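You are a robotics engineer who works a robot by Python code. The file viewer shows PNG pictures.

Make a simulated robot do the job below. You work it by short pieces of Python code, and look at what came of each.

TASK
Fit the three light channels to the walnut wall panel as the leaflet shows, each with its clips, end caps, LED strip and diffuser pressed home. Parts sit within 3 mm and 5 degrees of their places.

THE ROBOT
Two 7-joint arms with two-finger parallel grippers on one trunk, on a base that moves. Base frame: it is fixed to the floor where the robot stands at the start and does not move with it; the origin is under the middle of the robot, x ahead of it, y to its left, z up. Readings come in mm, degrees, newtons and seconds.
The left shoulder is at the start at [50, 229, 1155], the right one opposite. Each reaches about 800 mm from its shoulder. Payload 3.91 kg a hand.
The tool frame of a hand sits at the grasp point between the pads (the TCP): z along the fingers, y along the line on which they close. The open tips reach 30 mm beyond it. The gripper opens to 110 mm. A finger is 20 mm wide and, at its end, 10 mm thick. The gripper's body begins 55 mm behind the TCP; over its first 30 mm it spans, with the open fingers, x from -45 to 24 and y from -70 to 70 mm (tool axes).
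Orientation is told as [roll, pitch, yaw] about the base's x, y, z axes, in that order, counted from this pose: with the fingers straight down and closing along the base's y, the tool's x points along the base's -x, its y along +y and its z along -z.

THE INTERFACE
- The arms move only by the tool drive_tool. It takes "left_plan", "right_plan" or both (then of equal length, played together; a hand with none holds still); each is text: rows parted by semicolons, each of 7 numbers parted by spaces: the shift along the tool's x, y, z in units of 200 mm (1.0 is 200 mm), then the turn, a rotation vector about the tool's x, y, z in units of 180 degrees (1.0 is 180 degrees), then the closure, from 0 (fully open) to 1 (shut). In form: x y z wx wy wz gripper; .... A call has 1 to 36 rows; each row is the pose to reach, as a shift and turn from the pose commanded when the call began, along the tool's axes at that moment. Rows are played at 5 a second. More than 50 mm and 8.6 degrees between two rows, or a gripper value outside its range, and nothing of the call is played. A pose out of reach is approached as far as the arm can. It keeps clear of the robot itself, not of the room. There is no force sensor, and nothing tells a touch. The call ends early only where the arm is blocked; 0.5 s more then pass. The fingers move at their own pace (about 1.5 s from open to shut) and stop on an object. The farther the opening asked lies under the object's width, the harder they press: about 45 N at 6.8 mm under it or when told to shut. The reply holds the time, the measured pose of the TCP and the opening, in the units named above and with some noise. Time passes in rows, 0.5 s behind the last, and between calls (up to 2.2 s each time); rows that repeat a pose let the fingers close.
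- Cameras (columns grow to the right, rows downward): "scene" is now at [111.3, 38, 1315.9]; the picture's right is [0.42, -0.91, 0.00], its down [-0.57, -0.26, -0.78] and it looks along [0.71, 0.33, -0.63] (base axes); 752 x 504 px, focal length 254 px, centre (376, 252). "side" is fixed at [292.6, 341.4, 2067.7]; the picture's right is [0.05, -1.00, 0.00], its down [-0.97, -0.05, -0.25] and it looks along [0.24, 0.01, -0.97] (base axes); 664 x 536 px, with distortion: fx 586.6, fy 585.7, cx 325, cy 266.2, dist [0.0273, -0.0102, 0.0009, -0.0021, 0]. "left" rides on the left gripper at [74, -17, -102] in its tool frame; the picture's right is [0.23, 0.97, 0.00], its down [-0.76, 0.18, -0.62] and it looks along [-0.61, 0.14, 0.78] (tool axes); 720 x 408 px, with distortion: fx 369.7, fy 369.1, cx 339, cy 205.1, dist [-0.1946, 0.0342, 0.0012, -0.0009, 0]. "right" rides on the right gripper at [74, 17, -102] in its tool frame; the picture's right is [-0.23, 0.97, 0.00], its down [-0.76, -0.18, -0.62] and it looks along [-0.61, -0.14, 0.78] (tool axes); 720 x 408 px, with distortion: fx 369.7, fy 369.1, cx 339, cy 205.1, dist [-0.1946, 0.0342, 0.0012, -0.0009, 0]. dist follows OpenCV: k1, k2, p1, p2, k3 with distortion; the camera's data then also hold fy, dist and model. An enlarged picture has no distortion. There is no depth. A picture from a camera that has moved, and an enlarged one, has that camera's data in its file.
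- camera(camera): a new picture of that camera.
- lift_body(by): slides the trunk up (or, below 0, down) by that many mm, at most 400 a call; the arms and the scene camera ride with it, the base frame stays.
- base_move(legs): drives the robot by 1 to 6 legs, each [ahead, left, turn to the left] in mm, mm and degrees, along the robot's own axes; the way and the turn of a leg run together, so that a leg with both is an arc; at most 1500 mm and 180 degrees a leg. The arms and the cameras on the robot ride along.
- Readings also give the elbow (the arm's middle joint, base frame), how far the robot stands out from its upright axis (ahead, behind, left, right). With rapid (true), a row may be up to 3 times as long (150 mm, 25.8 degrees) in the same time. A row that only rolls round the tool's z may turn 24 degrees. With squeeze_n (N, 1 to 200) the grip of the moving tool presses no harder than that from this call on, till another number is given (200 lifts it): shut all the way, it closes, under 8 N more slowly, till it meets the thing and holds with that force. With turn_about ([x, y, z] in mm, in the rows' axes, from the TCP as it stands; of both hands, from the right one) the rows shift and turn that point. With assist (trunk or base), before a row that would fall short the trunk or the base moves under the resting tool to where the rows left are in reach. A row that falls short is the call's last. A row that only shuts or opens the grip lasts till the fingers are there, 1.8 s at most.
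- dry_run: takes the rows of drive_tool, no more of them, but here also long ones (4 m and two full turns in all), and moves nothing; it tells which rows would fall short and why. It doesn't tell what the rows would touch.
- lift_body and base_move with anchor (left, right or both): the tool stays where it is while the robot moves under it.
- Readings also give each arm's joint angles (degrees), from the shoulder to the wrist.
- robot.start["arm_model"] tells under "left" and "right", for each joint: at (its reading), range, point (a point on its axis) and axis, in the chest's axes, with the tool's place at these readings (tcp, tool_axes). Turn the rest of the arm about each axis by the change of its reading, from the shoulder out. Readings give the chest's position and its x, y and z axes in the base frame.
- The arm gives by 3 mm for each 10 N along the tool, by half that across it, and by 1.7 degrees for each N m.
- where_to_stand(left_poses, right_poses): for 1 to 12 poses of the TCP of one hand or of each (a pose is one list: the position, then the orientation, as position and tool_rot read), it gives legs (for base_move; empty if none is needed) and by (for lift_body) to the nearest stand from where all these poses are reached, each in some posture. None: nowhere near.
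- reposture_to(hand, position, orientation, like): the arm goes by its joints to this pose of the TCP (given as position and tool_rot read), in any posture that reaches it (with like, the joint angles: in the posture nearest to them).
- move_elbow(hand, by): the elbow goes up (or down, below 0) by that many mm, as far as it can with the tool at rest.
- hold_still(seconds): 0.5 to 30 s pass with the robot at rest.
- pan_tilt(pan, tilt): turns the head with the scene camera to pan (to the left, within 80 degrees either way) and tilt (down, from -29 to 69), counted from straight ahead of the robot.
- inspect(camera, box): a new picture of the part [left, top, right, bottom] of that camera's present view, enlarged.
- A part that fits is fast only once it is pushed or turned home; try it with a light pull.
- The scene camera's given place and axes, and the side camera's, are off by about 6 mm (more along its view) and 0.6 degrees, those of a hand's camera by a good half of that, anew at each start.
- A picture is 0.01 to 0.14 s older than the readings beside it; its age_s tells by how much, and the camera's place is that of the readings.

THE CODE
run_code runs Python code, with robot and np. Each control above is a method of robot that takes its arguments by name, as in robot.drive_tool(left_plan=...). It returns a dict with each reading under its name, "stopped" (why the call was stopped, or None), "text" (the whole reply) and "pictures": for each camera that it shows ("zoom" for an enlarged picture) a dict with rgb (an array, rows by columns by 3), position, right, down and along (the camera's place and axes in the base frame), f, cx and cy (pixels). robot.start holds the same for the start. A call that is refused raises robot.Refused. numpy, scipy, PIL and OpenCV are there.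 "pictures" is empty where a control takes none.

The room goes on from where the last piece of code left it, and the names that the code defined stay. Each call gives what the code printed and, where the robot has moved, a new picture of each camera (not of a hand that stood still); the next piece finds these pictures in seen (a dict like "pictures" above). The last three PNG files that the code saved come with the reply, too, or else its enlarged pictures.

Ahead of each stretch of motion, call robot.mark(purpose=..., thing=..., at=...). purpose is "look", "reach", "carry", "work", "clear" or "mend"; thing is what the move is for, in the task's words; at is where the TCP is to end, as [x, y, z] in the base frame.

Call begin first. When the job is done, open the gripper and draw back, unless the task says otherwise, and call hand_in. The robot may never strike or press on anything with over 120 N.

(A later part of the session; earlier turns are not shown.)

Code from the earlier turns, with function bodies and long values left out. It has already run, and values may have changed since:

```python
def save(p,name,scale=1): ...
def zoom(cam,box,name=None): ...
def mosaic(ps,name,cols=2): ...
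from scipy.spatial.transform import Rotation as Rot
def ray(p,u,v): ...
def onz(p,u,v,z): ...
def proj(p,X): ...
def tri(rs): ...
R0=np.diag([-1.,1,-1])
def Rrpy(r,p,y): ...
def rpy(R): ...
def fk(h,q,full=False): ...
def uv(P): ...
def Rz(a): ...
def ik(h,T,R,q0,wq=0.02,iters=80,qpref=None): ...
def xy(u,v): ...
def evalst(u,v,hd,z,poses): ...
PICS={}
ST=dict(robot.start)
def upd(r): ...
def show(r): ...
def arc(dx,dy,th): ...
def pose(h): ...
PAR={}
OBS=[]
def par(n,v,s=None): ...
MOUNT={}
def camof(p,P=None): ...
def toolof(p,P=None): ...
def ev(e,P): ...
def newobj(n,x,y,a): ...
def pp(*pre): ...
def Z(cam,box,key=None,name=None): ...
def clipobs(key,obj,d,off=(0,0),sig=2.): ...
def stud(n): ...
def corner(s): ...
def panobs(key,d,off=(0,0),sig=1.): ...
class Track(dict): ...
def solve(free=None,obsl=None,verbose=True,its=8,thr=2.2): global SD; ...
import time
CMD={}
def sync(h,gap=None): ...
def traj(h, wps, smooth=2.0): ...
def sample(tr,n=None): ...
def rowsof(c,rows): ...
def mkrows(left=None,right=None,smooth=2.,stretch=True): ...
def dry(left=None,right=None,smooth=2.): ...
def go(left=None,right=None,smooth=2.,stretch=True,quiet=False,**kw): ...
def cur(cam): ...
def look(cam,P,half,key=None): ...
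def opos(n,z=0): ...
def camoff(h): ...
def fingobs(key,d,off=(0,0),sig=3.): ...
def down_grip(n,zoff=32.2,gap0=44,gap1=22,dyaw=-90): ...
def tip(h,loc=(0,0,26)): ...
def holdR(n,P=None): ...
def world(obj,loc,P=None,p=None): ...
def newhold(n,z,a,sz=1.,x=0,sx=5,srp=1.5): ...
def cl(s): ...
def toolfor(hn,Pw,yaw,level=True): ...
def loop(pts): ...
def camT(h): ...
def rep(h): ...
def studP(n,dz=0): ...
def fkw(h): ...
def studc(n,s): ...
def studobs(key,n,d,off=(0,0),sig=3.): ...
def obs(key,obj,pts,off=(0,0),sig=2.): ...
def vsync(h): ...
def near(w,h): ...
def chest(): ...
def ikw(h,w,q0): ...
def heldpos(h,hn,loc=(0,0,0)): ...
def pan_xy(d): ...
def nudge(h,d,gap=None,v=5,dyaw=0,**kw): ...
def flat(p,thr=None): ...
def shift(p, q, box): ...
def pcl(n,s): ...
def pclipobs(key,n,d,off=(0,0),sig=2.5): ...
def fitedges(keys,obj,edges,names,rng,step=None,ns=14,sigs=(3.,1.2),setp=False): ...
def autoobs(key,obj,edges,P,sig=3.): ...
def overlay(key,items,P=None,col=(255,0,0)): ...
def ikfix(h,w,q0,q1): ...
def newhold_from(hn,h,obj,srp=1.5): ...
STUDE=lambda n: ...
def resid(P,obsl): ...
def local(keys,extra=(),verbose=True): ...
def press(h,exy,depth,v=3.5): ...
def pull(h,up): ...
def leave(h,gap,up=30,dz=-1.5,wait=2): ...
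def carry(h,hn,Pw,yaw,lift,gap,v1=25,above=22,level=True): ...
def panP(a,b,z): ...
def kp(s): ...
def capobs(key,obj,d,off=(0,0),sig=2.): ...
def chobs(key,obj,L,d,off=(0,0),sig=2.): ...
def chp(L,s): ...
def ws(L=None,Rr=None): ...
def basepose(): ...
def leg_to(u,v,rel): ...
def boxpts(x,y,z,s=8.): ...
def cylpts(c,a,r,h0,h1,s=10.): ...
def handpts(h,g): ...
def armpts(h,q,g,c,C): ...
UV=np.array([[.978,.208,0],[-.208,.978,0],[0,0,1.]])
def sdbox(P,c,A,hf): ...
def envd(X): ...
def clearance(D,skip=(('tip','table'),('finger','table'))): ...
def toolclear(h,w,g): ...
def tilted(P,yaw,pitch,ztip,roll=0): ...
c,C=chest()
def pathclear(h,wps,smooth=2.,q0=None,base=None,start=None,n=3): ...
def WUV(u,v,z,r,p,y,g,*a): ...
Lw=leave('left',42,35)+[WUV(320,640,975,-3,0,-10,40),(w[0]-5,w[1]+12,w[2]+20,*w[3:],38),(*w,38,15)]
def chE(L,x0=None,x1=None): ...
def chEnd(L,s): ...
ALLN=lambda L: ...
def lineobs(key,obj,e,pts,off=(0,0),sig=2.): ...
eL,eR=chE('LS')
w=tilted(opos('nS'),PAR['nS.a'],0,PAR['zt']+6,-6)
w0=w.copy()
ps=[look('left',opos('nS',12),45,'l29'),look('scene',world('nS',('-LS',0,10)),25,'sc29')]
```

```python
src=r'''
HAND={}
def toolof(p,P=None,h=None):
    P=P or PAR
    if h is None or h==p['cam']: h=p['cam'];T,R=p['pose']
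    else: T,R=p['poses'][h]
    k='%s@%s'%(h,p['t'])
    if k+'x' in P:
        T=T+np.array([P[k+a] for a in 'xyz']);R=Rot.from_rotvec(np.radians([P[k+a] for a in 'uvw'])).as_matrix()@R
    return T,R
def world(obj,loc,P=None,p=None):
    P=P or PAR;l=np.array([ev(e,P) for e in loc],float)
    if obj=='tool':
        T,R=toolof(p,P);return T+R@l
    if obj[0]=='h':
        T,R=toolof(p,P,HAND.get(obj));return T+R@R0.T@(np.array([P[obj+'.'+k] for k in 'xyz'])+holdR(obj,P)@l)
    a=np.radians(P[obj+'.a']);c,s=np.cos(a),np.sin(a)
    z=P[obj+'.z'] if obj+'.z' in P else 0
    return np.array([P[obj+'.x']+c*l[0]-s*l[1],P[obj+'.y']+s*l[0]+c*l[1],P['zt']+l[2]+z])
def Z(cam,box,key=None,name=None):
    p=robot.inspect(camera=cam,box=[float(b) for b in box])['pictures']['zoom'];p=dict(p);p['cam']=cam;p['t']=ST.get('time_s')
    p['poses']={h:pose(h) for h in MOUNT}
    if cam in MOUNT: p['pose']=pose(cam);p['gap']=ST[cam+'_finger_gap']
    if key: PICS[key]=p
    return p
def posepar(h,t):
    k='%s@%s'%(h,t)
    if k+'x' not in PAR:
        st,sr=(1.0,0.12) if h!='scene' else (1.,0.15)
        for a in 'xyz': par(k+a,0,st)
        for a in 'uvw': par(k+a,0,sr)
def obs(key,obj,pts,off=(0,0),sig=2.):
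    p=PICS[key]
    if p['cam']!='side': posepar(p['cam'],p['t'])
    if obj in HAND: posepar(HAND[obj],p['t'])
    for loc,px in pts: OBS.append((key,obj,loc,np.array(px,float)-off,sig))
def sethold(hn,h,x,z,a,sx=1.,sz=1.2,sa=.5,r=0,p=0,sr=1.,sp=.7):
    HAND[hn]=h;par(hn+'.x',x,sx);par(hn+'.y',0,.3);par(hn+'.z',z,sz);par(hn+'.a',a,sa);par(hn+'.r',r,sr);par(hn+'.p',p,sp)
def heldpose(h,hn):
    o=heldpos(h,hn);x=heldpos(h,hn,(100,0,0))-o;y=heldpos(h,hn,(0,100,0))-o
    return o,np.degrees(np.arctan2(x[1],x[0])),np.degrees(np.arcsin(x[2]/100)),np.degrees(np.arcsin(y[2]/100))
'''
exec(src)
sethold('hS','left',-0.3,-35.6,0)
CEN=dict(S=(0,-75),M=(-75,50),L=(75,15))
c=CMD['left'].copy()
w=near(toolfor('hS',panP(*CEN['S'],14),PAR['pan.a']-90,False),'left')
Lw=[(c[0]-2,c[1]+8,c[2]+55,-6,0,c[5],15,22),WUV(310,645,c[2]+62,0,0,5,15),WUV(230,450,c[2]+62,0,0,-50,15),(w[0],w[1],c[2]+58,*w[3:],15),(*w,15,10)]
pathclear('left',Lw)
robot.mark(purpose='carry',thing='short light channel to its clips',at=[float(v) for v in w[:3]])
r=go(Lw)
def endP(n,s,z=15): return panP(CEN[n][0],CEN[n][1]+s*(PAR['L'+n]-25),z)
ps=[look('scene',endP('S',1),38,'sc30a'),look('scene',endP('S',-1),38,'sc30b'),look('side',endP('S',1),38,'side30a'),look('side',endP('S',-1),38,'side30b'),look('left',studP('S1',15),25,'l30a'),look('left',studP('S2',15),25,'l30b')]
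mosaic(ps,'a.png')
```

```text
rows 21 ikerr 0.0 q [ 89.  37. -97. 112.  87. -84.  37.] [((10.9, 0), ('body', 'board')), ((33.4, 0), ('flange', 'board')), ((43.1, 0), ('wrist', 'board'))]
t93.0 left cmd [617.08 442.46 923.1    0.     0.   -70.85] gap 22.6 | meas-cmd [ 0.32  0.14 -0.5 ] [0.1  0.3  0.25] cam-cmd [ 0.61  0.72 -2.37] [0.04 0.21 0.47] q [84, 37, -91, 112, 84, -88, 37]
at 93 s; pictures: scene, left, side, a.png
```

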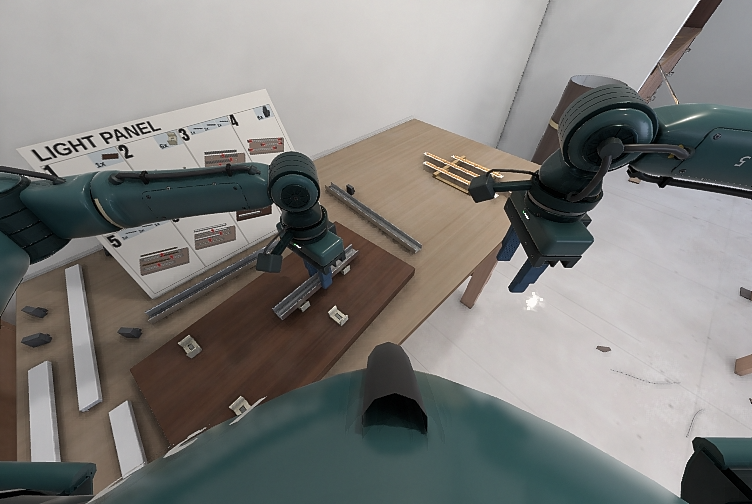

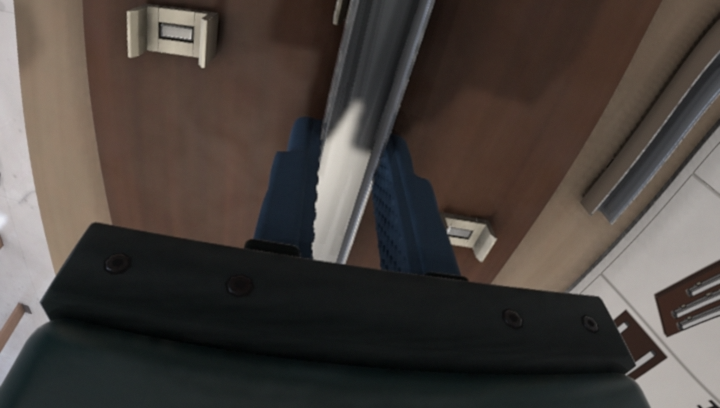

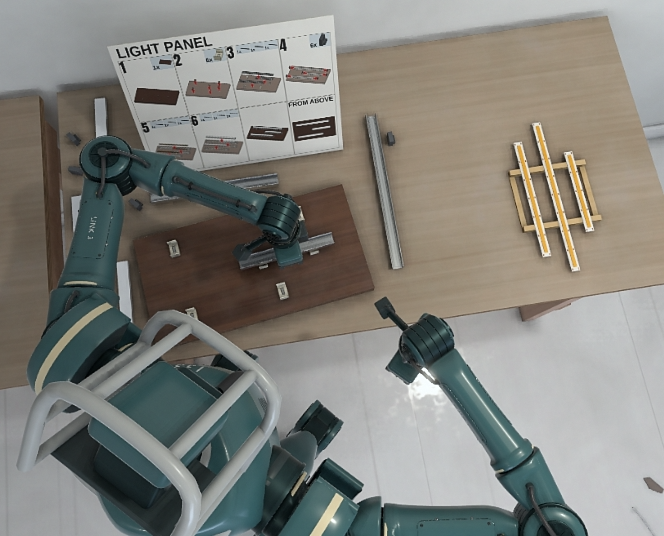

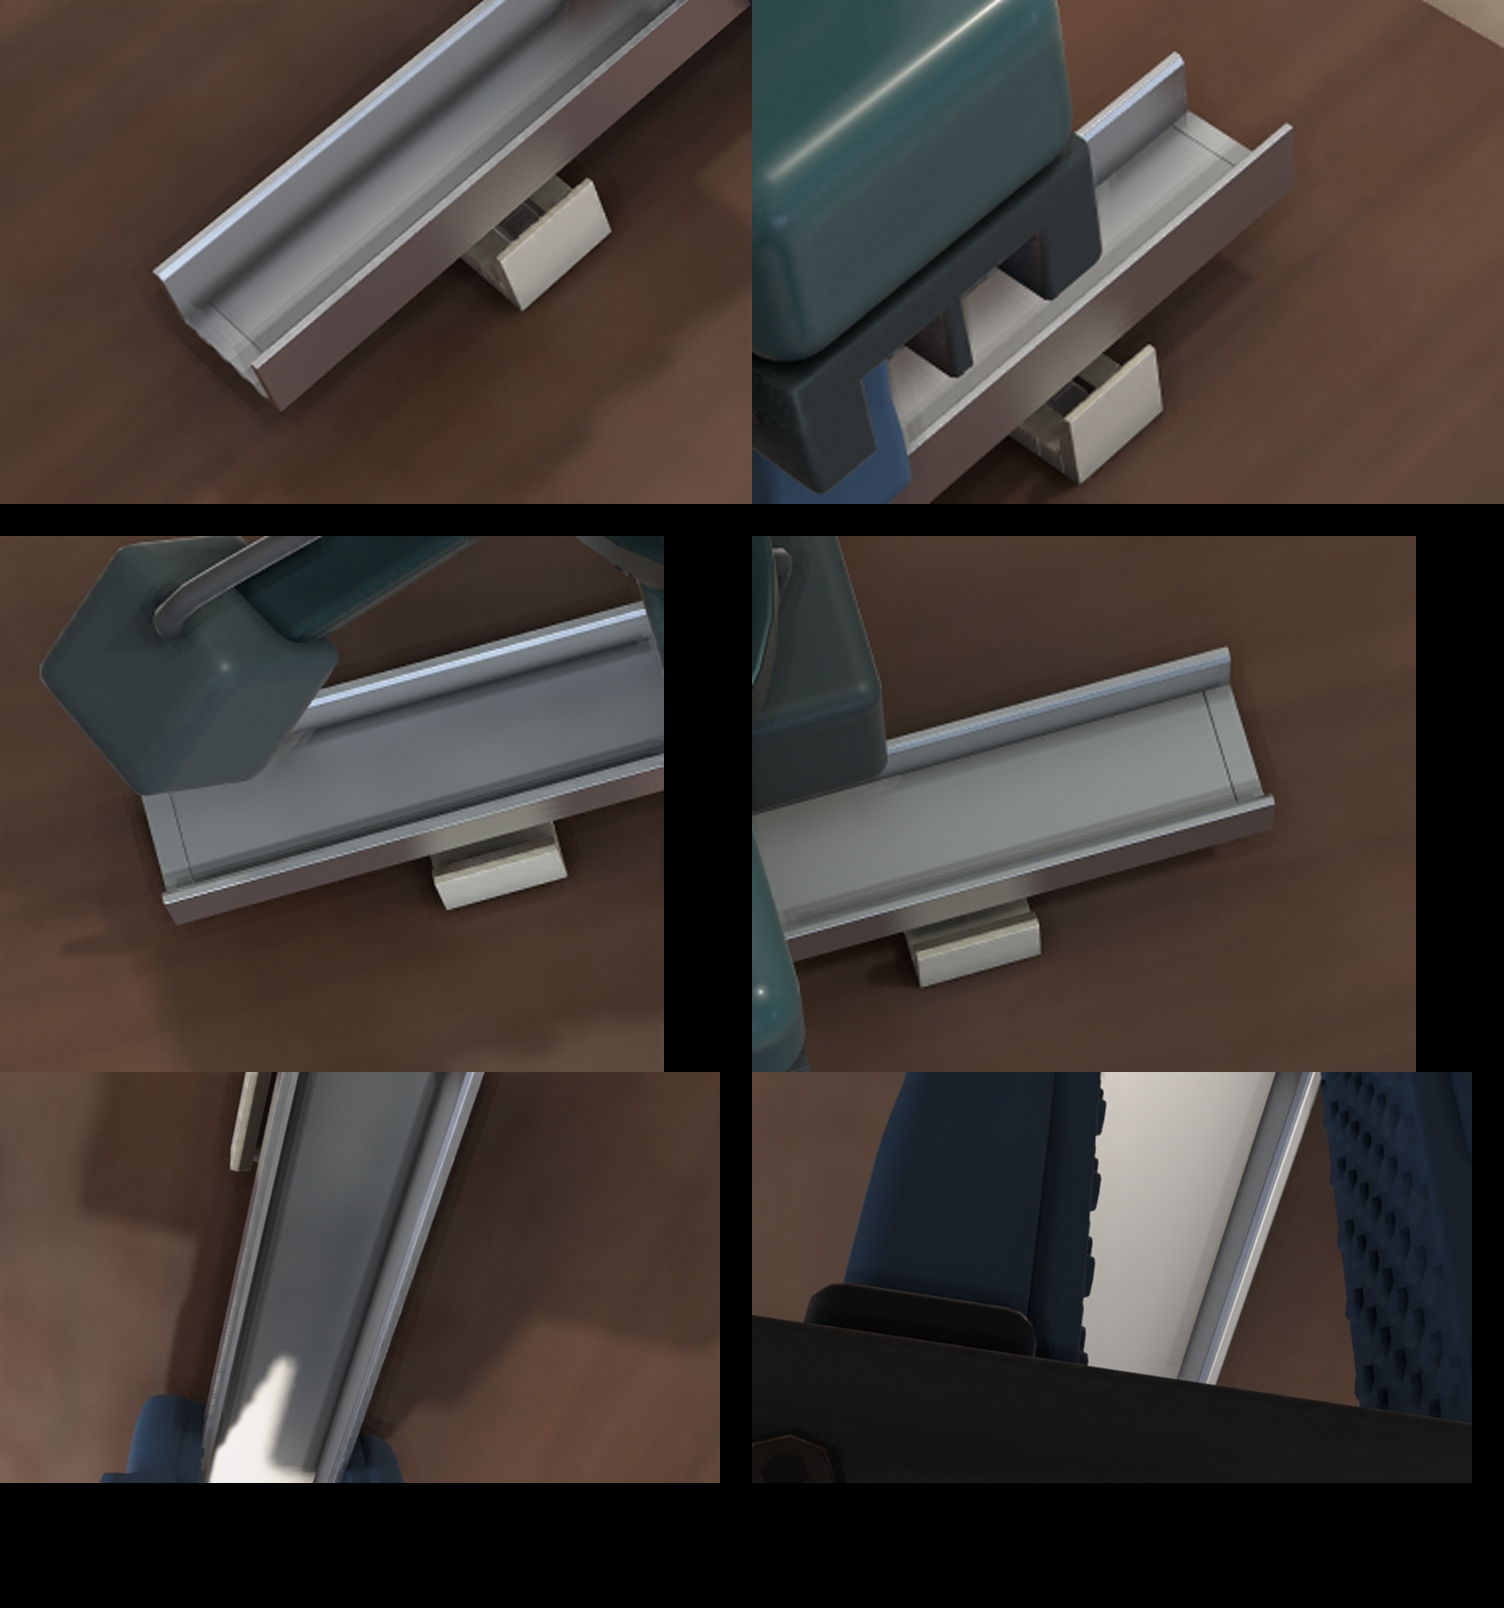

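```python
chobs('sc30a','hS','LS',{'-+t':(153,272),'--t':(256,371),'--b':(281,412)});pclipobs('sc30a','S1',{'t-+':(501,263),'t--':(593,181),'b-+':(522,310),'b--':(612,231)},sig=2)
chobs('sc30b','hS','LS',{'++t':(1175,52),'+-t':(1293,127),'+-b':(1295,184)},(752,0));pclipobs('sc30b','S2',{'t-+':(1069,423),'t--':(1155,348),'b-+':(1079,484),'b--':(1164,410)},(752,0),2)
chobs('side30a','hS','LS',{'--t':(164,903),'--b':(179,924)},(0,536));pclipobs('side30a','S1',{'t-+':(434,879),'t--':(558,845),'b-+':(447,910),'b--':(567,876)},(0,536),2)
chobs('side30b','hS','LS',{'++t':(1227,646),'+-t':(1274,804),'+-b':(1274,829)},(752,536));pclipobs('side30b','S2',{'t-+':(918,960),'t--':(1040,925),'b-+':(922,987),'b--':(1040,953)},(752,536),2)
pclipobs('l30a','S1',{'t--':(230,1170)},(0,1072))
eL,eR=chE('LS')
lineobs('l30a','hS',eR,[(281,1072),(204,1450)],(0,1072));lineobs('l30a','hS',eL,[(484,1072),(343,1481)],(0,1072));lineobs('l30b','hS',eL,[(1322,1072),(1213,1384)],(752,1072))
solve();pp('hS','left@93','N','LS')
def cherr(h,hn,n):
    o,yaw,pit,rol=heldpose(h,hn);e=o-panP(*CEN[n],0);dy=(yaw-PAR['pan.a']-90+90)%180-90
    print('err a,b,z',pan_xy(e),'yaw %.2f nose-up %.2f roll %.2f'%(dy,pit,rol));return e,dy,pit,rol
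e,dy,pit,rol=cherr('left','hS','S')
```

```text
rms 0.51 it 4
  big r3 hF ('-sa', 'sb', 'tb') [-5.05  1.43]
  big r4d cD ('-A', 'B', 'H') [-2.56 -4.76]
NW=11.85(0.05); NH=17.40(0.19); LS=100.08(0.12); NB=3.78(0.21); hS.x=0.02(0.40); hS.y=0.16(0.21); hS.z=-34.90(0.71); hS.a=-0.15(0.13); hS.r=0.68(0.57); hS.p=-0.07(0.27); left@93.0x=-0.48(0.34); left@93.0y=0.53(0.38); left@93.0z=-0.61(0.67); left@93.0u=-0.01(0.12); left@93.0v=-0.02(0.12); left@93.0w=0.00(0.10)
err a,b,z [ 0.28  0.52 13.59] yaw 0.09 nose-up -0.21 roll 0.80
at 93 s; pictures: none, as the robot has not moved
```

```python
robot.mark(purpose='work',thing='short light channel, pressed into its clips',at=[float(v) for v in toolfor('hS',panP(*CEN['S'],0.3),PAR['pan.a']-90,False)[:3]])
c=CMD['left'].copy();SEAT=c[2]-e[2]+0.3;print(SEAT)
r=press('left',e,e[2]-0.3+12,v=4)
def seatN(n):
    # channel fixed on the panel: object with its own pose
    k='f'+n;P=panP(*CEN[n],0);par(k+'.x',P[0],3);par(k+'.y',P[1],3);par(k+'.a',PAR['pan.a']-90,1);par(k+'.z',PAR['PT']+0.3,3);return k
seatN('S')
ps=[look('scene',endP('S',1,10),38,'sc31a'),look('scene',endP('S',-1,10),38,'sc31b'),look('side',endP('S',1,10),38,'side31a'),look('side',endP('S',-1,10),38,'side31b')]
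def PCE(n): return [(pcl(n,a),pcl(n,b)) for a,b in(('t-+','t--'),('t-+','b-+'),('t--','b--'),('b-+','b--'))]
mosaic([overlay(k,[('fS',ALLN('LS')),('pan',PCE('S1')+PCE('S2'))]) for k in('sc31a','sc31b','side31a','side31b')],'a.png');cherr('left','hS','S')
```

```text
909.8094915059928
t94.9 left cmd [616.99 441.87 897.81   0.     0.   -70.85] gap 22.6 | meas-cmd [-1.49 -0.27 12.49] [ 0.2  -0.2   0.05] cam-cmd [0.23 1.6  9.86] [ 0.06 -0.19  0.43] q [82, 37, -91, 112, 82, -87, 36]
err a,b,z [-1.51 -0.75  1.89] yaw -0.11 nose-up 0.27 roll 0.88
at 95 s; pictures: scene, left, side, a.png
```

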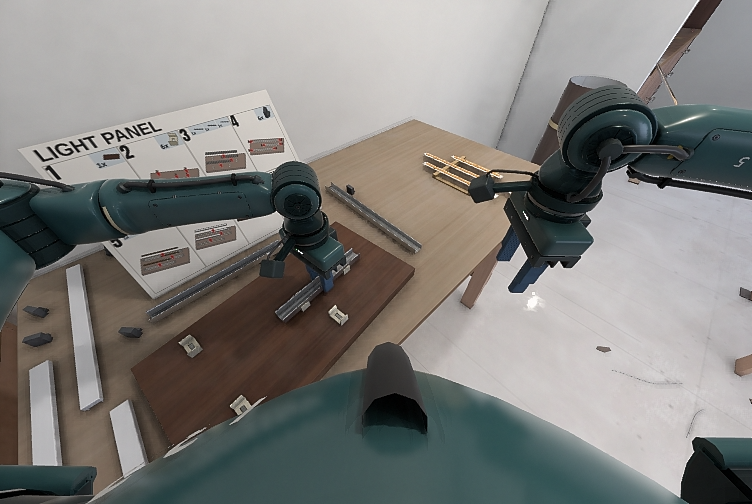

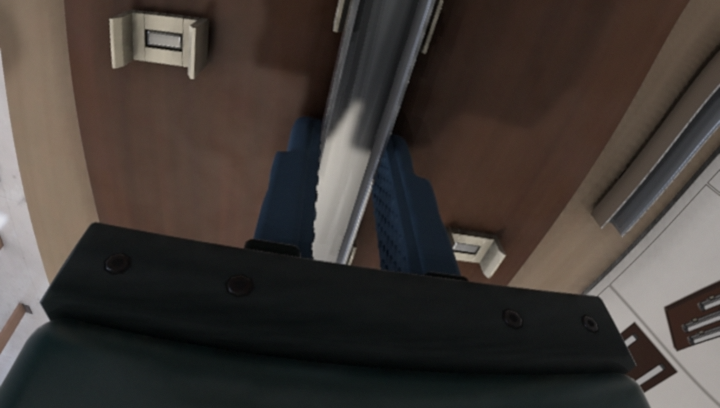

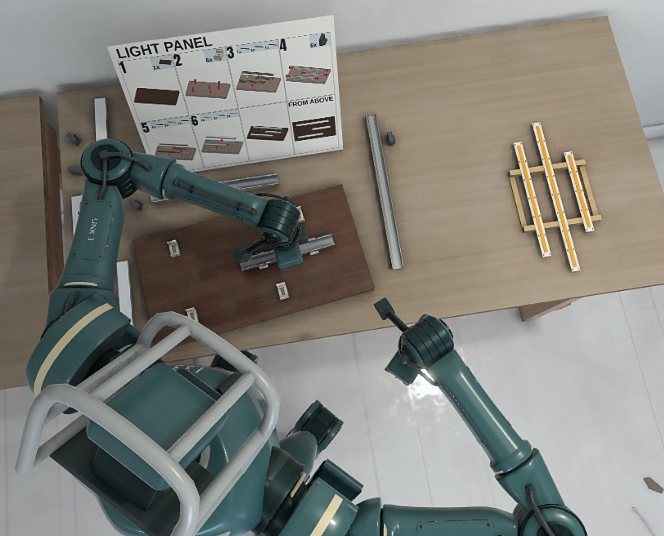

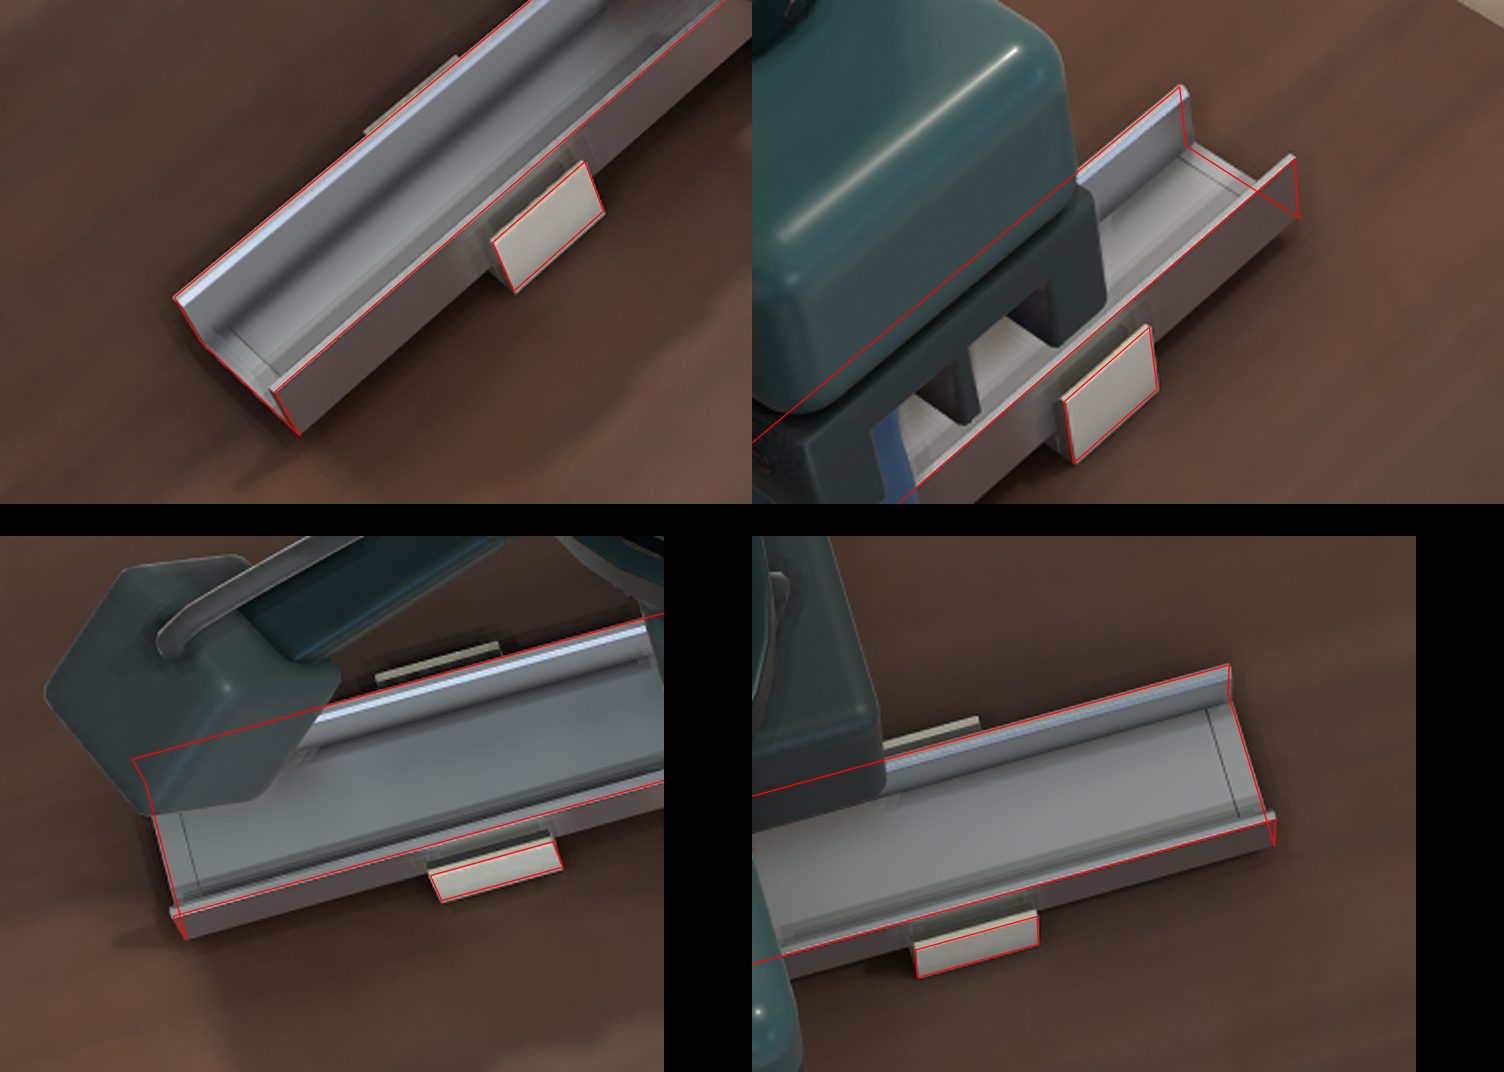

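```python
def pull2(h,zc,bx,patch=(200,100,520,320)):
    a=Z(h,bx);z0=ST[h+'_position'][2];c=CMD[h].copy();c[2]=zc
    r=go(**{h:[(*c,6),('wait',1)]},smooth=0.5);b=Z(h,bx)
    s=shift(a,b,patch);print('z reading change %.1f'%(ST[h+'_position'][2]-z0),'shift mm',s[:2]/a['f']*150,s[2]);return a,b
a,b=pull2('left',SEAT+2.2,[100,0,230,85])
for P,o in (([1020,700,1180],[0,0,12]),([1050,700,1180],[0,0,12]),([1000,830,900],[0,0,12]),([1000,830,950],[0,0,12]),([980,830,900],[0,0,12]),([960,830,900],[0,0,12]),([1010,520,1000],[0,0,12])):
    print(uv(P));ws([P+o])
```

```text
t95.8 left cmd [616.99 441.87 912.01   0.     0.   -70.85] gap 22.6 | meas-cmd [-1.49 -0.37 -1.71] [ 0.2  -0.1   0.05] cam-cmd [ 0.23  1.67 -4.38] [ 0.07 -0.16  0.43] q [82, 37, -91, 112, 82, -87, 37]
z reading change 0.0 shift mm [-0.04  0.01] 0.9985711574554443
[631.16 472.44]
legs: None by: None
[660.5 466.2]
legs: None by: None
[638.64 603.74]
legs: None by: None
[638.64 603.74]
legs: None by: None
[619.08 607.9 ]
legs: None by: None
[599.52 612.06]
legs: None by: None
[583.94 298.48]
legs: None by: None
at 96 s; pictures: scene, side, 520_zoom.png, 523_zoom.png
```

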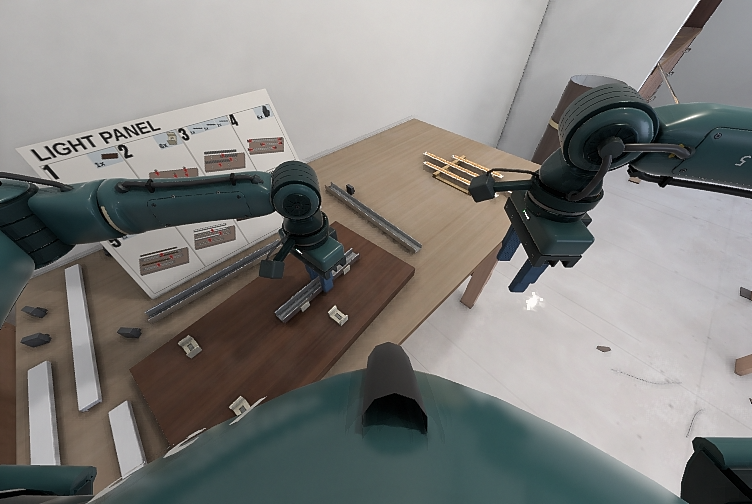

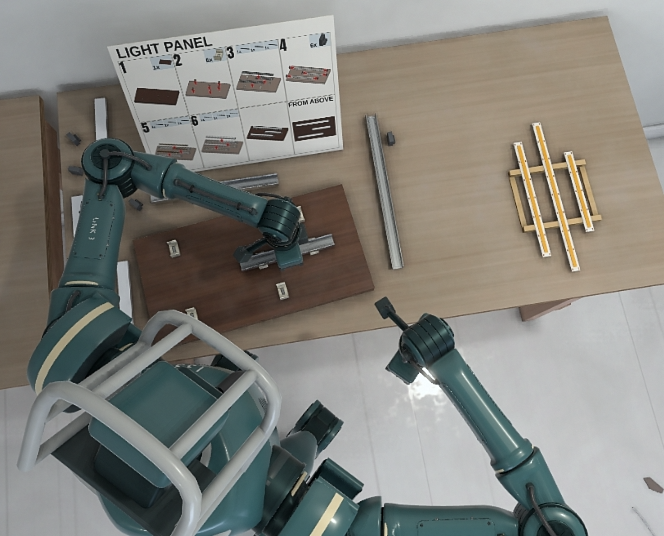

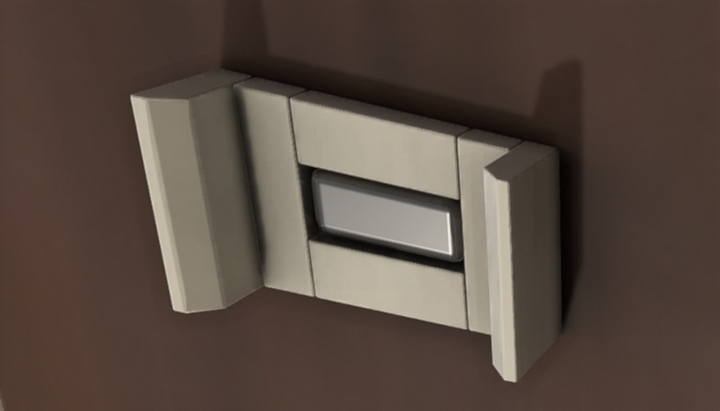

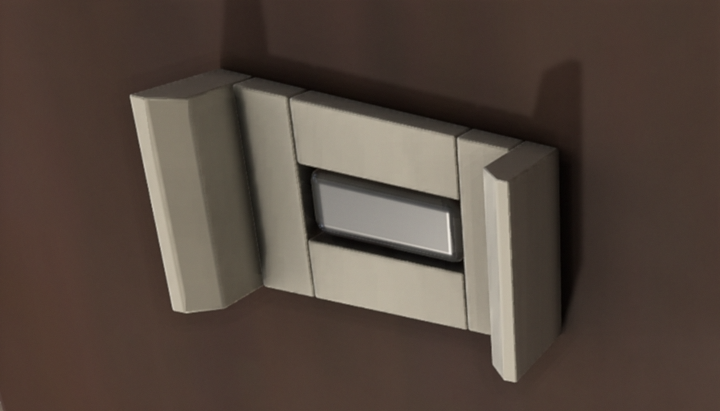

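```python
HP={g:handpts('left',g) for g in(40,)}
capc=world('k6',(-4.7,0,0))
def model6(x,tipw):
    R=Rrpy(*x[:3]);T=tipw-30*R[:,2];D={k:v@R.T+T for k,v in HP[40].items()}
    W=T-190*R[:,2];az,el=np.radians(x[3:5]);f=UV.T@np.array([-np.cos(az)*np.cos(el),np.sin(az)*np.cos(el),np.sin(el)])
    E=W+301*f;ax=np.cross(f,R[:,2]);ax/=np.linalg.norm(ax)
    D['wrist']=cylpts(W,ax,35,-40,40,20);D['fore']=cylpts(W,f,37,30,301,15)
    return D,E,np.degrees(np.arccos(-f@R[:,2]))
def obj6(x,us,ret=False):
    D,E,bend=model6(x,capc+[0,0,14]);cs=clearance(D,skip=(('tip','table'),))
    v=np.array([c[0] for c in cs],float)
    if ret: return cs[:4],uv(E),E[2],bend
    X=np.vstack(list(D.values()));d=np.min([a for k,a in envd(X).items() if k!='table'],0);d=np.r_[d,D['body'][:,2]-PAR['zt'],D['cam'][:,2]-PAR['zt']]
    return np.log(np.exp(-(d-d.min())/1.).sum())-d.min()+0.5*max(0,uv(E)[0]-303-us)+max(0,bend-110)
def obj6f(x,us):
    D,E,bend=model6(x,capc+[0,0,14])
    X=np.vstack(list(D.values()));d=np.min([a for k,a in envd(X).items() if k!='table'],0);d=np.r_[d,D['body'][:,2]-PAR['zt'],D['cam'][:,2]-PAR['zt']]
    return -d.min()+0.5*max(0,uv(E)[0]-303-us)+max(0,bend-110)
from scipy.optimize import differential_evolution
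t0=time.time()
for us in(40,70):
    s=differential_evolution(obj6f,[(-75,10),(-75,30),(-130,60),(0,60),(-30,40)],args=(us,),popsize=12,maxiter=70,seed=1,polish=False,tol=1e-3)
    print(us,np.round(s.x),round(s.fun,1),obj6(s.x,us,True),time.time()-t0)
```

```text
40 [  4. -15.  56.   2.  31.] -3.4 ([(np.float64(3.4), ('fore', 'board')), (np.float64(6.0), ('body', 'wall')), (np.float64(14.6), ('wrist', 'board')), (np.float64(20.2), ('finger', 'wall'))], array([342.97, 345.59]), np.float64(1231.2564463020567), np.float64(52.325852083535395)) 7.76714825630188
70 [-2. -3. -5.  0. 30.] -4.6 ([(np.float64(4.6), ('fore', 'board')), (np.float64(5.6), ('body', 'wall')), (np.float64(12.9), ('cam', 'board')), (np.float64(17.3), ('flange', 'wall'))], array([361.59, 402.7 ]), np.float64(1234.4759475244996), np.float64(57.55938104460466)) 15.844135522842407
at 96 s; pictures: none, as the robot has not moved
```

```python
src=r'''
def pad(X,r=0): return np.c_[X,np.full(len(X),r)]
def sph(a,b,r,s=6.): return pad(np.linspace(a,b,max(2,int(np.linalg.norm(np.array(b)-a)/s))),r)
def handpts(h,g):
    D={}
    D['tip']=pad(np.vstack([boxpts((-10,10),(s*g/2,s*(g/2+10.5)),(5,30),5) for s in(1,-1)]))
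    D['finger']=pad(np.vstack([boxpts((-11,11),(s*g/2,s*(g/2+16)),(-55,5),5) for s in(1,-1)]))
    D['body']=pad(np.vstack([boxpts((-24,24),(-55,55),(-106,-55),5),boxpts((-45,-24),(-17,17),(-106,-66),5)]))
    D['flange']=np.vstack([pad(cylpts((0,0,0),(0,0,1),38,-137,-106,4)),sph((0,0,-125),(0,0,-190),31)])
    o,A=MOUNT[h];D['cam']=np.vstack([pad(o+boxpts((-16,16),(-16,16),(-30,2),4)@A.T),sph([30,-7*(h=='left')+7*(h=='right'),-130],o-15*A[:,2],9,4)])
    return D
_HP={}
def HPc(h,g):
    k=(h,int(round(g)))
    if k not in _HP: _HP[k]=handpts(*k)
    return _HP[k]
def xf(D,R,T): return {k:np.c_[v[:,:3]@R.T+T,v[:,3]] for k,v in D.items()}
def armpts(h,q,g,c,C):
    T,R,pts,axs=fk(h,q,True);D=xf(HPc(h,g),R,T)
    D['wrist']=np.vstack([pad(cylpts(pts[5],axs[5],35,-40,40,4)),sph(pts[5]-45*axs[5],pts[5]+45*axs[5],12)])
    D['fore']=sph(pts[5],pts[3],38);D['elbow']=sph(pts[3],pts[3]+1e-3,60);D['upper']=sph(pts[3],pts[1],50,15)
    return xf(D,C,c)
def clearance(D,skip=(('tip','table'),('finger','table'))):
    out={}
    for k,X in D.items():
        for e,d in envd(X[:,:3]).items():
            if (k,e) not in skip: out[(k,e)]=float((d-X[:,3]).min())
    return sorted(((round(v,1),k) for k,v in out.items()))
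def model6(x,tipw):
    R=Rrpy(*x[:3]);T=tipw-30*R[:,2];D=xf(HPc('left',36),R,T)
    W=T-190*R[:,2];az,el=np.radians(x[3:5]);f=UV.T@np.array([-np.cos(az)*np.cos(el),np.sin(az)*np.cos(el),np.sin(el)])
    E=W+301*f;ax=np.cross(f,R[:,2]);ax/=np.linalg.norm(ax)
    D['wrist']=pad(cylpts(W,ax,35,-40,40,5));D['fore']=sph(W,E,37)
    return D,E,np.degrees(np.arccos(-f@R[:,2]))
def obj6f(x,us):
    D,E,bend=model6(x,capc+[0,0,14])
    X=np.vstack(list(D.values()));d=np.min([a for k,a in envd(X[:,:3]).items() if k!='table'],0)-X[:,3];d=np.r_[d,D['body'][:,2]-PAR['zt'],D['cam'][:,2]-PAR['zt']]
    return -d.min()+0.5*max(0,uv(E)[0]-303-us)+max(0,bend-110)
'''
exec(src)
t0=time.time()
for us in(40,70,100):
    s=differential_evolution(obj6f,[(-75,10),(-75,30),(-130,60),(0,60),(-30,40)],args=(us,),popsize=12,maxiter=70,seed=1,polish=False,tol=1e-3)
    D,E,b=model6(s.x,capc+[0,0,14]);print(us,np.round(s.x),round(s.fun,1),clearance(D)[:4],uv(E),E[2],b,time.time()-t0)
```

```text
40 [-58. -21.   1.  18.   3.] -4.5 [(4.5, ('body', 'strut')), (4.5, ('body', 'table')), (4.5, ('body', 'wall')), (4.5, ('cam', 'strut'))] [338.42 675.26] 988.0155915062198 71.28638886673603 9.086256265640259
70 [-58. -21.   1.  30.  -1.] -4.5 [(4.5, ('body', 'strut')), (4.5, ('body', 'table')), (4.5, ('body', 'wall')), (4.5, ('cam', 'strut'))] [364.4  733.69] 970.6249730129633 62.766537699393425 15.047977924346924
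100 [-58. -21.   1.  21.  34.] -4.5 [(4.5, ('body', 'strut')), (4.5, ('body', 'table')), (4.5, ('body', 'wall')), (4.5, ('cam', 'strut'))] [390.05 671.07] 1140.125149336772 56.17838079004908 21.577664136886597
at 96 s; pictures: none, as the robot has not moved
```

```python
def eul(R,ref):
    o=rpy(R);o+=360*np.round((np.array(ref)-o)/360);return o
yM=PAR['nM.a']-180
PM=world('nM',(116,0,0));wM=tilted(PM,yM,-48,PAR['zt']+9.7)
UM=Rrpy(*wM[3:])@R0.T;dM=UM.T@(opos('nM')-wM[:3]);print(wM,dM)
HAND['hM']='left'
for k,v,s in(('x',dM[0],1.2),('y',0,.3),('z',dM[2],1.2),('a',0,.5),('r',0,.7),('p',48,1.)): par('hM.'+k,v,s)
def stickpose(u,v,z,lean=5.5,rake=0,twist=0):
    # tip of the channel (middle of its inner floor) at u,v,z above the table; open side to +v
    A=np.array([[0,-1,0],[0,0,1],[-1,0,0.]]);A[:,1]=np.cross(A[:,2],A[:,0])
    A=Rot.from_euler('zxy',[twist,-rake,-lean],degrees=True).as_matrix()@A
    A=UV.T@A;A=Rot.from_matrix(A).as_matrix();U=A@holdR('hM').T
    tipw=np.r_[xy(u,v),PAR['zt']+z];o=tipw-A@np.array([PAR['LM'],0,5.3])
    return np.r_[o-U@np.array([PAR['hM.'+k] for k in 'xyz']),eul(U@R0,[0,42,102])]
def stickpts(w):
    U=Rrpy(*w[3:6])@R0.T;A=U@holdR('hM');o=w[:3]+U@np.array([PAR['hM.'+k] for k in 'xyz'])
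    return pad(boxpts((-140,140),(-12,12),(0,17.4),5)@A.T+o)
c,C=chest();q=np.array([80,75,-90,45,60,-80,100.])
for a in((632,625,45),(632,355,35),(629,362,2.5),(625,570,2.5)):
    w=stickpose(*a);q,e,m,el=ikw('left',w,q);D=armpts('left',q,23,c,C);D['stick']=stickpts(w)
    print(a,uv(w),w[2:],np.round(q),round(e,1),clearance(D)[:4])
q,e,m,el=ikw('left',wM,[80,75,-90,85,120,-60,-40]);print(np.round(q),e,clearance(armpts('left',q,36,c,C))[:4])
```

```text
[730.61 748.77 879.12   0.   -48.   -77.84] [  70.41    0.   -122.7 ]
(632, 625, 45) [605.04 649.31] [1171.43   -7.38   41.76   97.07] [ 116.   56.  -41.    2.   63. -107.   87.] 13.0 [(32.9, ('body', 'wall')), (36.4, ('stick', 'wall')), (43.9, ('stick', 'table')), (55.5, ('flange', 'wall'))]
(632, 355, 35) [605.04 379.38] [1161.43   -7.38   41.76   97.07] [ 170.  -23.   -6.    2.   97. -101. -172.] 1099.8 [(33.9, ('stick', 'table')), (34.7, ('stick', 'board')), (36.4, ('stick', 'wall')), (118.9, ('stick', 'strut'))]
(629, 362, 2.5) [602.04 386.38] [1128.93   -7.38   41.76   97.07] [ 170.  -23.  -16.    2.   86. -113. -172.] 960.2 [(1.4, ('stick', 'table')), (28.6, ('stick', 'board')), (39.4, ('stick', 'wall')), (111.8, ('stick', 'strut'))]
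(625, 570, 2.5) [598.04 594.33] [1128.93   -7.38   41.76   97.07] [ 170.  -23.  -21.    2.   82. -107. -172.] 981.2 [(1.4, ('stick', 'table')), (24.6, ('stick', 'board')), (43.3, ('stick', 'wall')), (78.4, ('stick', 'strut'))]
[  89.  108. -117.  109.  136.  -38.  -81.] 3.113172995031527e-13 [(22.3, ('tip', 'board')), (24.5, ('cam', 'table')), (26.2, ('finger', 'board')), (48.8, ('body', 'table'))]
at 96 s; pictures: none, as the robot has not moved
```

```python
c,C=chest()
for dz,lean in((100,5.5),(100,7)):
  c2=c+[0,0,dz]
  for a in((632,615,34),(632,355,34),(629,362,2.5),(625,570,2.5)):
    w=stickpose(*a,lean=lean);q,e,m,el=ik('left',C.T@(w[:3]-c2),C.T@Rrpy(*w[3:6]),[80,70,-90,45,130,-90,90.]);D=armpts('left',q,23,c2,C);D['stick']=stickpts(w)
    print(lean,a,uv(w),np.round(q),round(e,1),clearance(D)[:4])
```

```text
5.5 (632, 615, 34) [605.04 639.32] [ 82.  70. -53.  30. 105. -94.  95.] 0.0 [(22.7, ('body', 'wall')), (32.9, ('stick', 'table')), (36.4, ('stick', 'wall')), (45.1, ('flange', 'wall'))]
5.5 (632, 355, 34) [605.04 379.38] [ 84.  45. -51.  32.  93. -80. 115.] 0.0 [(22.7, ('body', 'wall')), (23.5, ('flange', 'strut')), (28.8, ('fore', 'strut')), (28.8, ('tip', 'board'))]
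5.5 (629, 362, 2.5) [602.04 386.38] [ 78.  48. -50.  37.  95. -77. 115.] 0.0 [(1.4, ('stick', 'table')), (13.2, ('finger', 'board')), (16.5, ('flange', 'strut')), (18.5, ('tip', 'board'))]
5.5 (625, 570, 2.5) [598.04 594.33] [ 68.  71. -46.  43. 108. -86. 102.] 0.0 [(1.4, ('stick', 'table')), (14.6, ('tip', 'board')), (23.0, ('finger', 'board')), (24.6, ('stick', 'board'))]
7 (632, 615, 34) [597.79 639.32] [ 76.  74. -51.  39. 109. -91.  97.] 0.0 [(30.7, ('body', 'wall')), (32.6, ('stick', 'table')), (36.4, ('stick', 'wall')), (48.7, ('stick', 'board'))]
7 (632, 355, 34) [597.79 379.38] [ 81.  49. -53.  40.  95. -77. 118.] 0.0 [(17.7, ('flange', 'strut')), (23.1, ('tip', 'board')), (27.8, ('body', 'strut')), (28.4, ('stick', 'board'))]
7 (629, 362, 2.5) [594.79 386.38] [ 76.  51. -51.  44.  96. -75. 118.] 0.0 [(1.1, ('stick', 'table')), (6.1, ('finger', 'board')), (6.9, ('flange', 'strut')), (11.6, ('tip', 'board'))]
7 (625, 570, 2.5) [590.79 594.33] [ 63.  74. -45.  49. 111. -83. 103.] 0.0 [(1.1, ('stick', 'table')), (7.6, ('tip', 'board')), (17.7, ('stick', 'board')), (19.4, ('finger', 'board'))]
at 96 s; pictures: none, as the robot has not moved
```

```python
w=near(wM,'left');w0=w.copy();w0[2]+=32
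Lw=leave('left',38,35,dz=-2)+[(w[0]-12,w[1]-5,w[2]+70,0,-42,w[5],38),(*w0,38,18)]
pathclear('left',Lw,1.5)
robot.mark(purpose='reach',thing='middle light channel (by its end, to draw the hidden end cap out)',at=[float(v) for v in w[:3]])
r=go(Lw,smooth=1.5)
ps=[look('left',world('nM',(125,0,12)),22,'l32'),look('left',opos('k3',10),22,'l32b'),look('scene',endP('S',1,10),38,'sc32a'),look('scene',endP('S',-1,10),38,'sc32b')]
mosaic([overlay('l32',[('nM',chE('LM','0')+chEnd('LM',''))]),ps[1],overlay('sc32a',[('fS',ALLN('LS'))]),overlay('sc32b',[('fS',ALLN('LS'))])],'a.png')
```

```text
rows 15 ikerr 0.0 q [  87.  110. -110.  111.  133.  -42.  -75.] [((33.9, 14), ('tip', 'board')), ((39.6, 14), ('finger', 'board')), ((56.5, 14), ('cam', 'table'))]
t99.3 left cmd [730.61 748.77 911.12   0.   -48.   -77.84] gap 38.0 | meas-cmd [ 0.09  3.53 -1.52] [ 0.2   0.1  -0.16] cam-cmd [ 1.51  1.72 -1.92] [0.17 0.26 0.07] q [90, 111, -113, 111, 131, -42, -74]
at 99 s; pictures: scene, left, side, a.png
```

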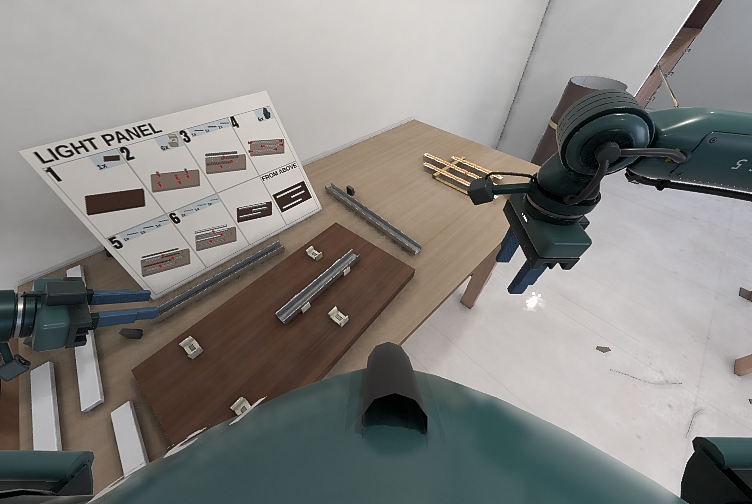

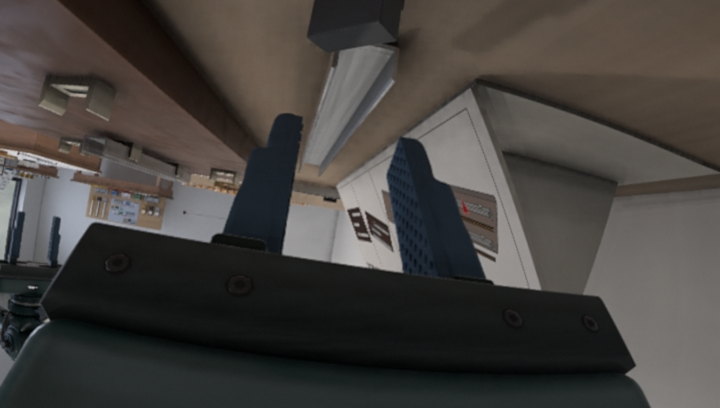

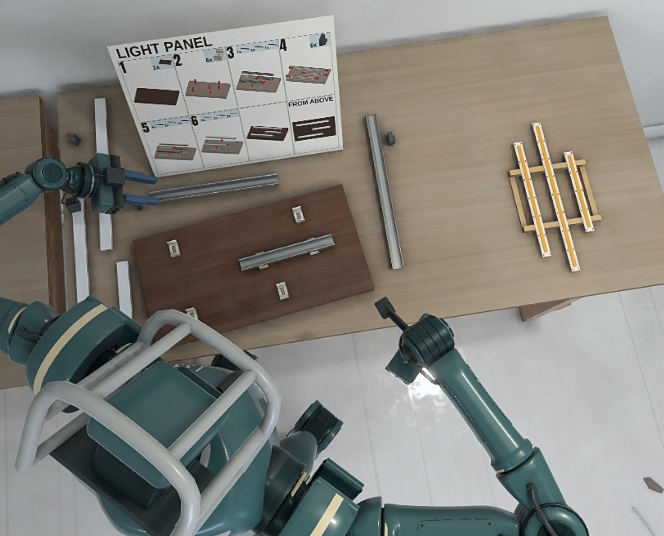

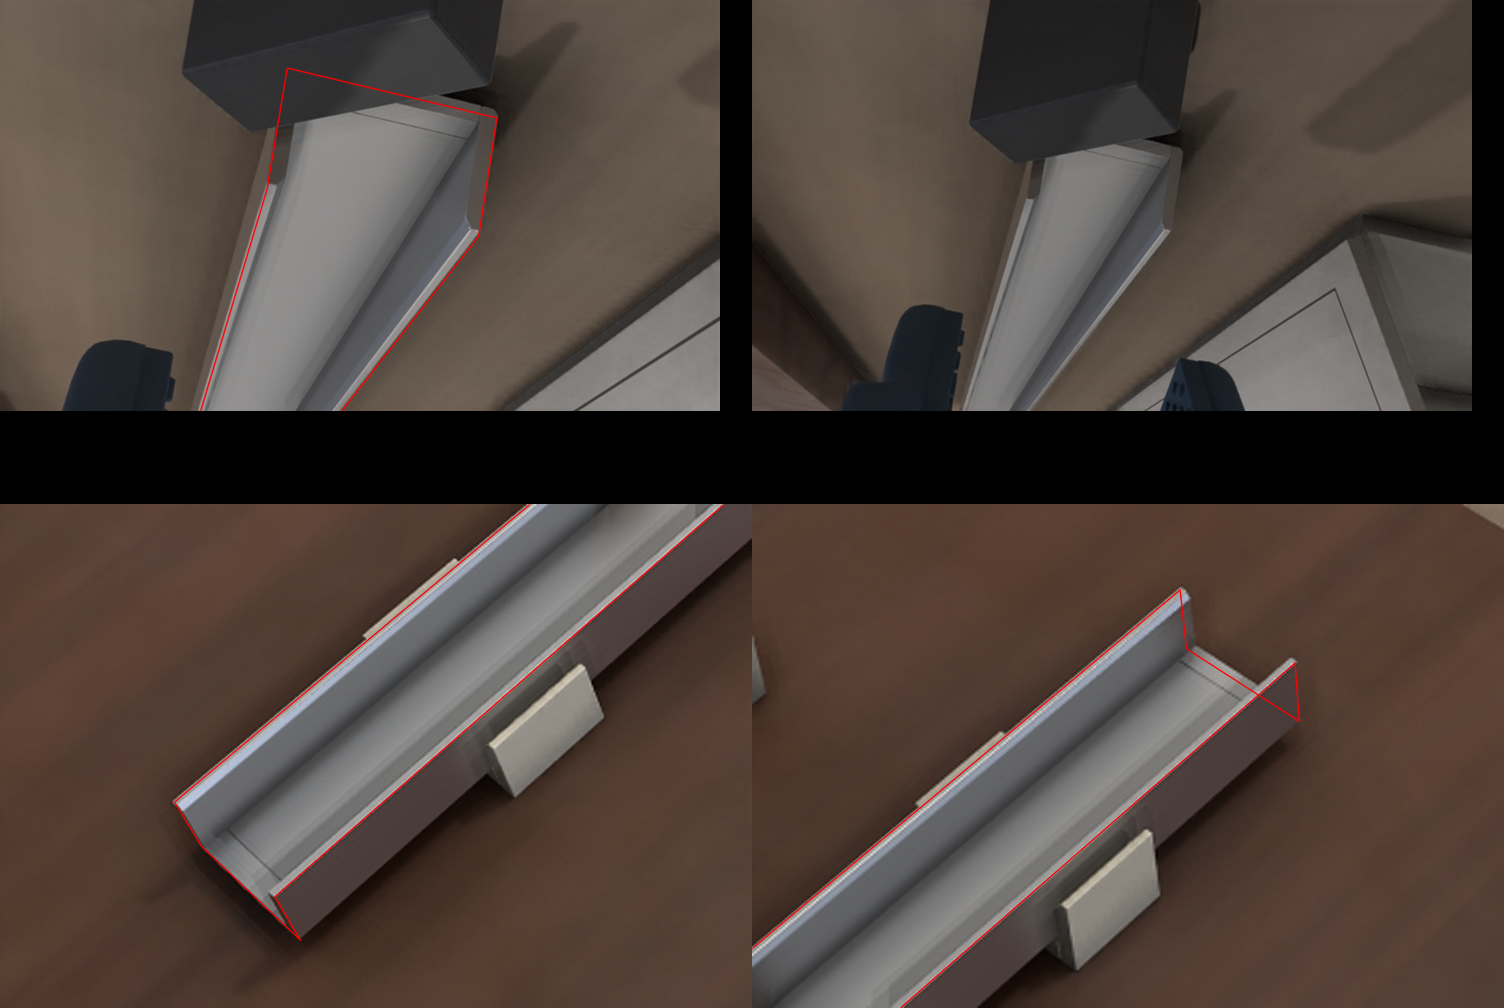

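```python
qa_=Z('left',[75,125,185,187],'l32c');qb_=Z('left',[310,30,410,90],'l32d')
CMD['left'][:3]+=[0.3,2.6,-1.5]
w=near(wM,'left')
r=go([(*w,38,10),('wait',2),(*w,15),('wait',2)],smooth=1.5)
ps=[look('left',world('nM',(0,0,12)),60,'l33'),look('scene',world('nM',(125,0,12)),30,'sc33')]
mosaic([qa_,qb_,overlay('l33',[('nM',chE('LM','-LM','60')+chEnd('LM','-'))]),overlay('sc33',[('nM',ALLN('LM'))])],'a.png')
```

```text
t101.9 left cmd [730.61 748.77 879.12   0.   -48.   -77.84] gap 23.1 | meas-cmd [-0.21 -2.77  2.18] [ 0.2   0.1  -0.16] cam-cmd [ 1.95 -2.15 -0.22] [-0.05  0.29  0.17] q [91, 108, -119, 108, 135, -37, -80]
at 102 s; pictures: scene, left, side, a.png
```

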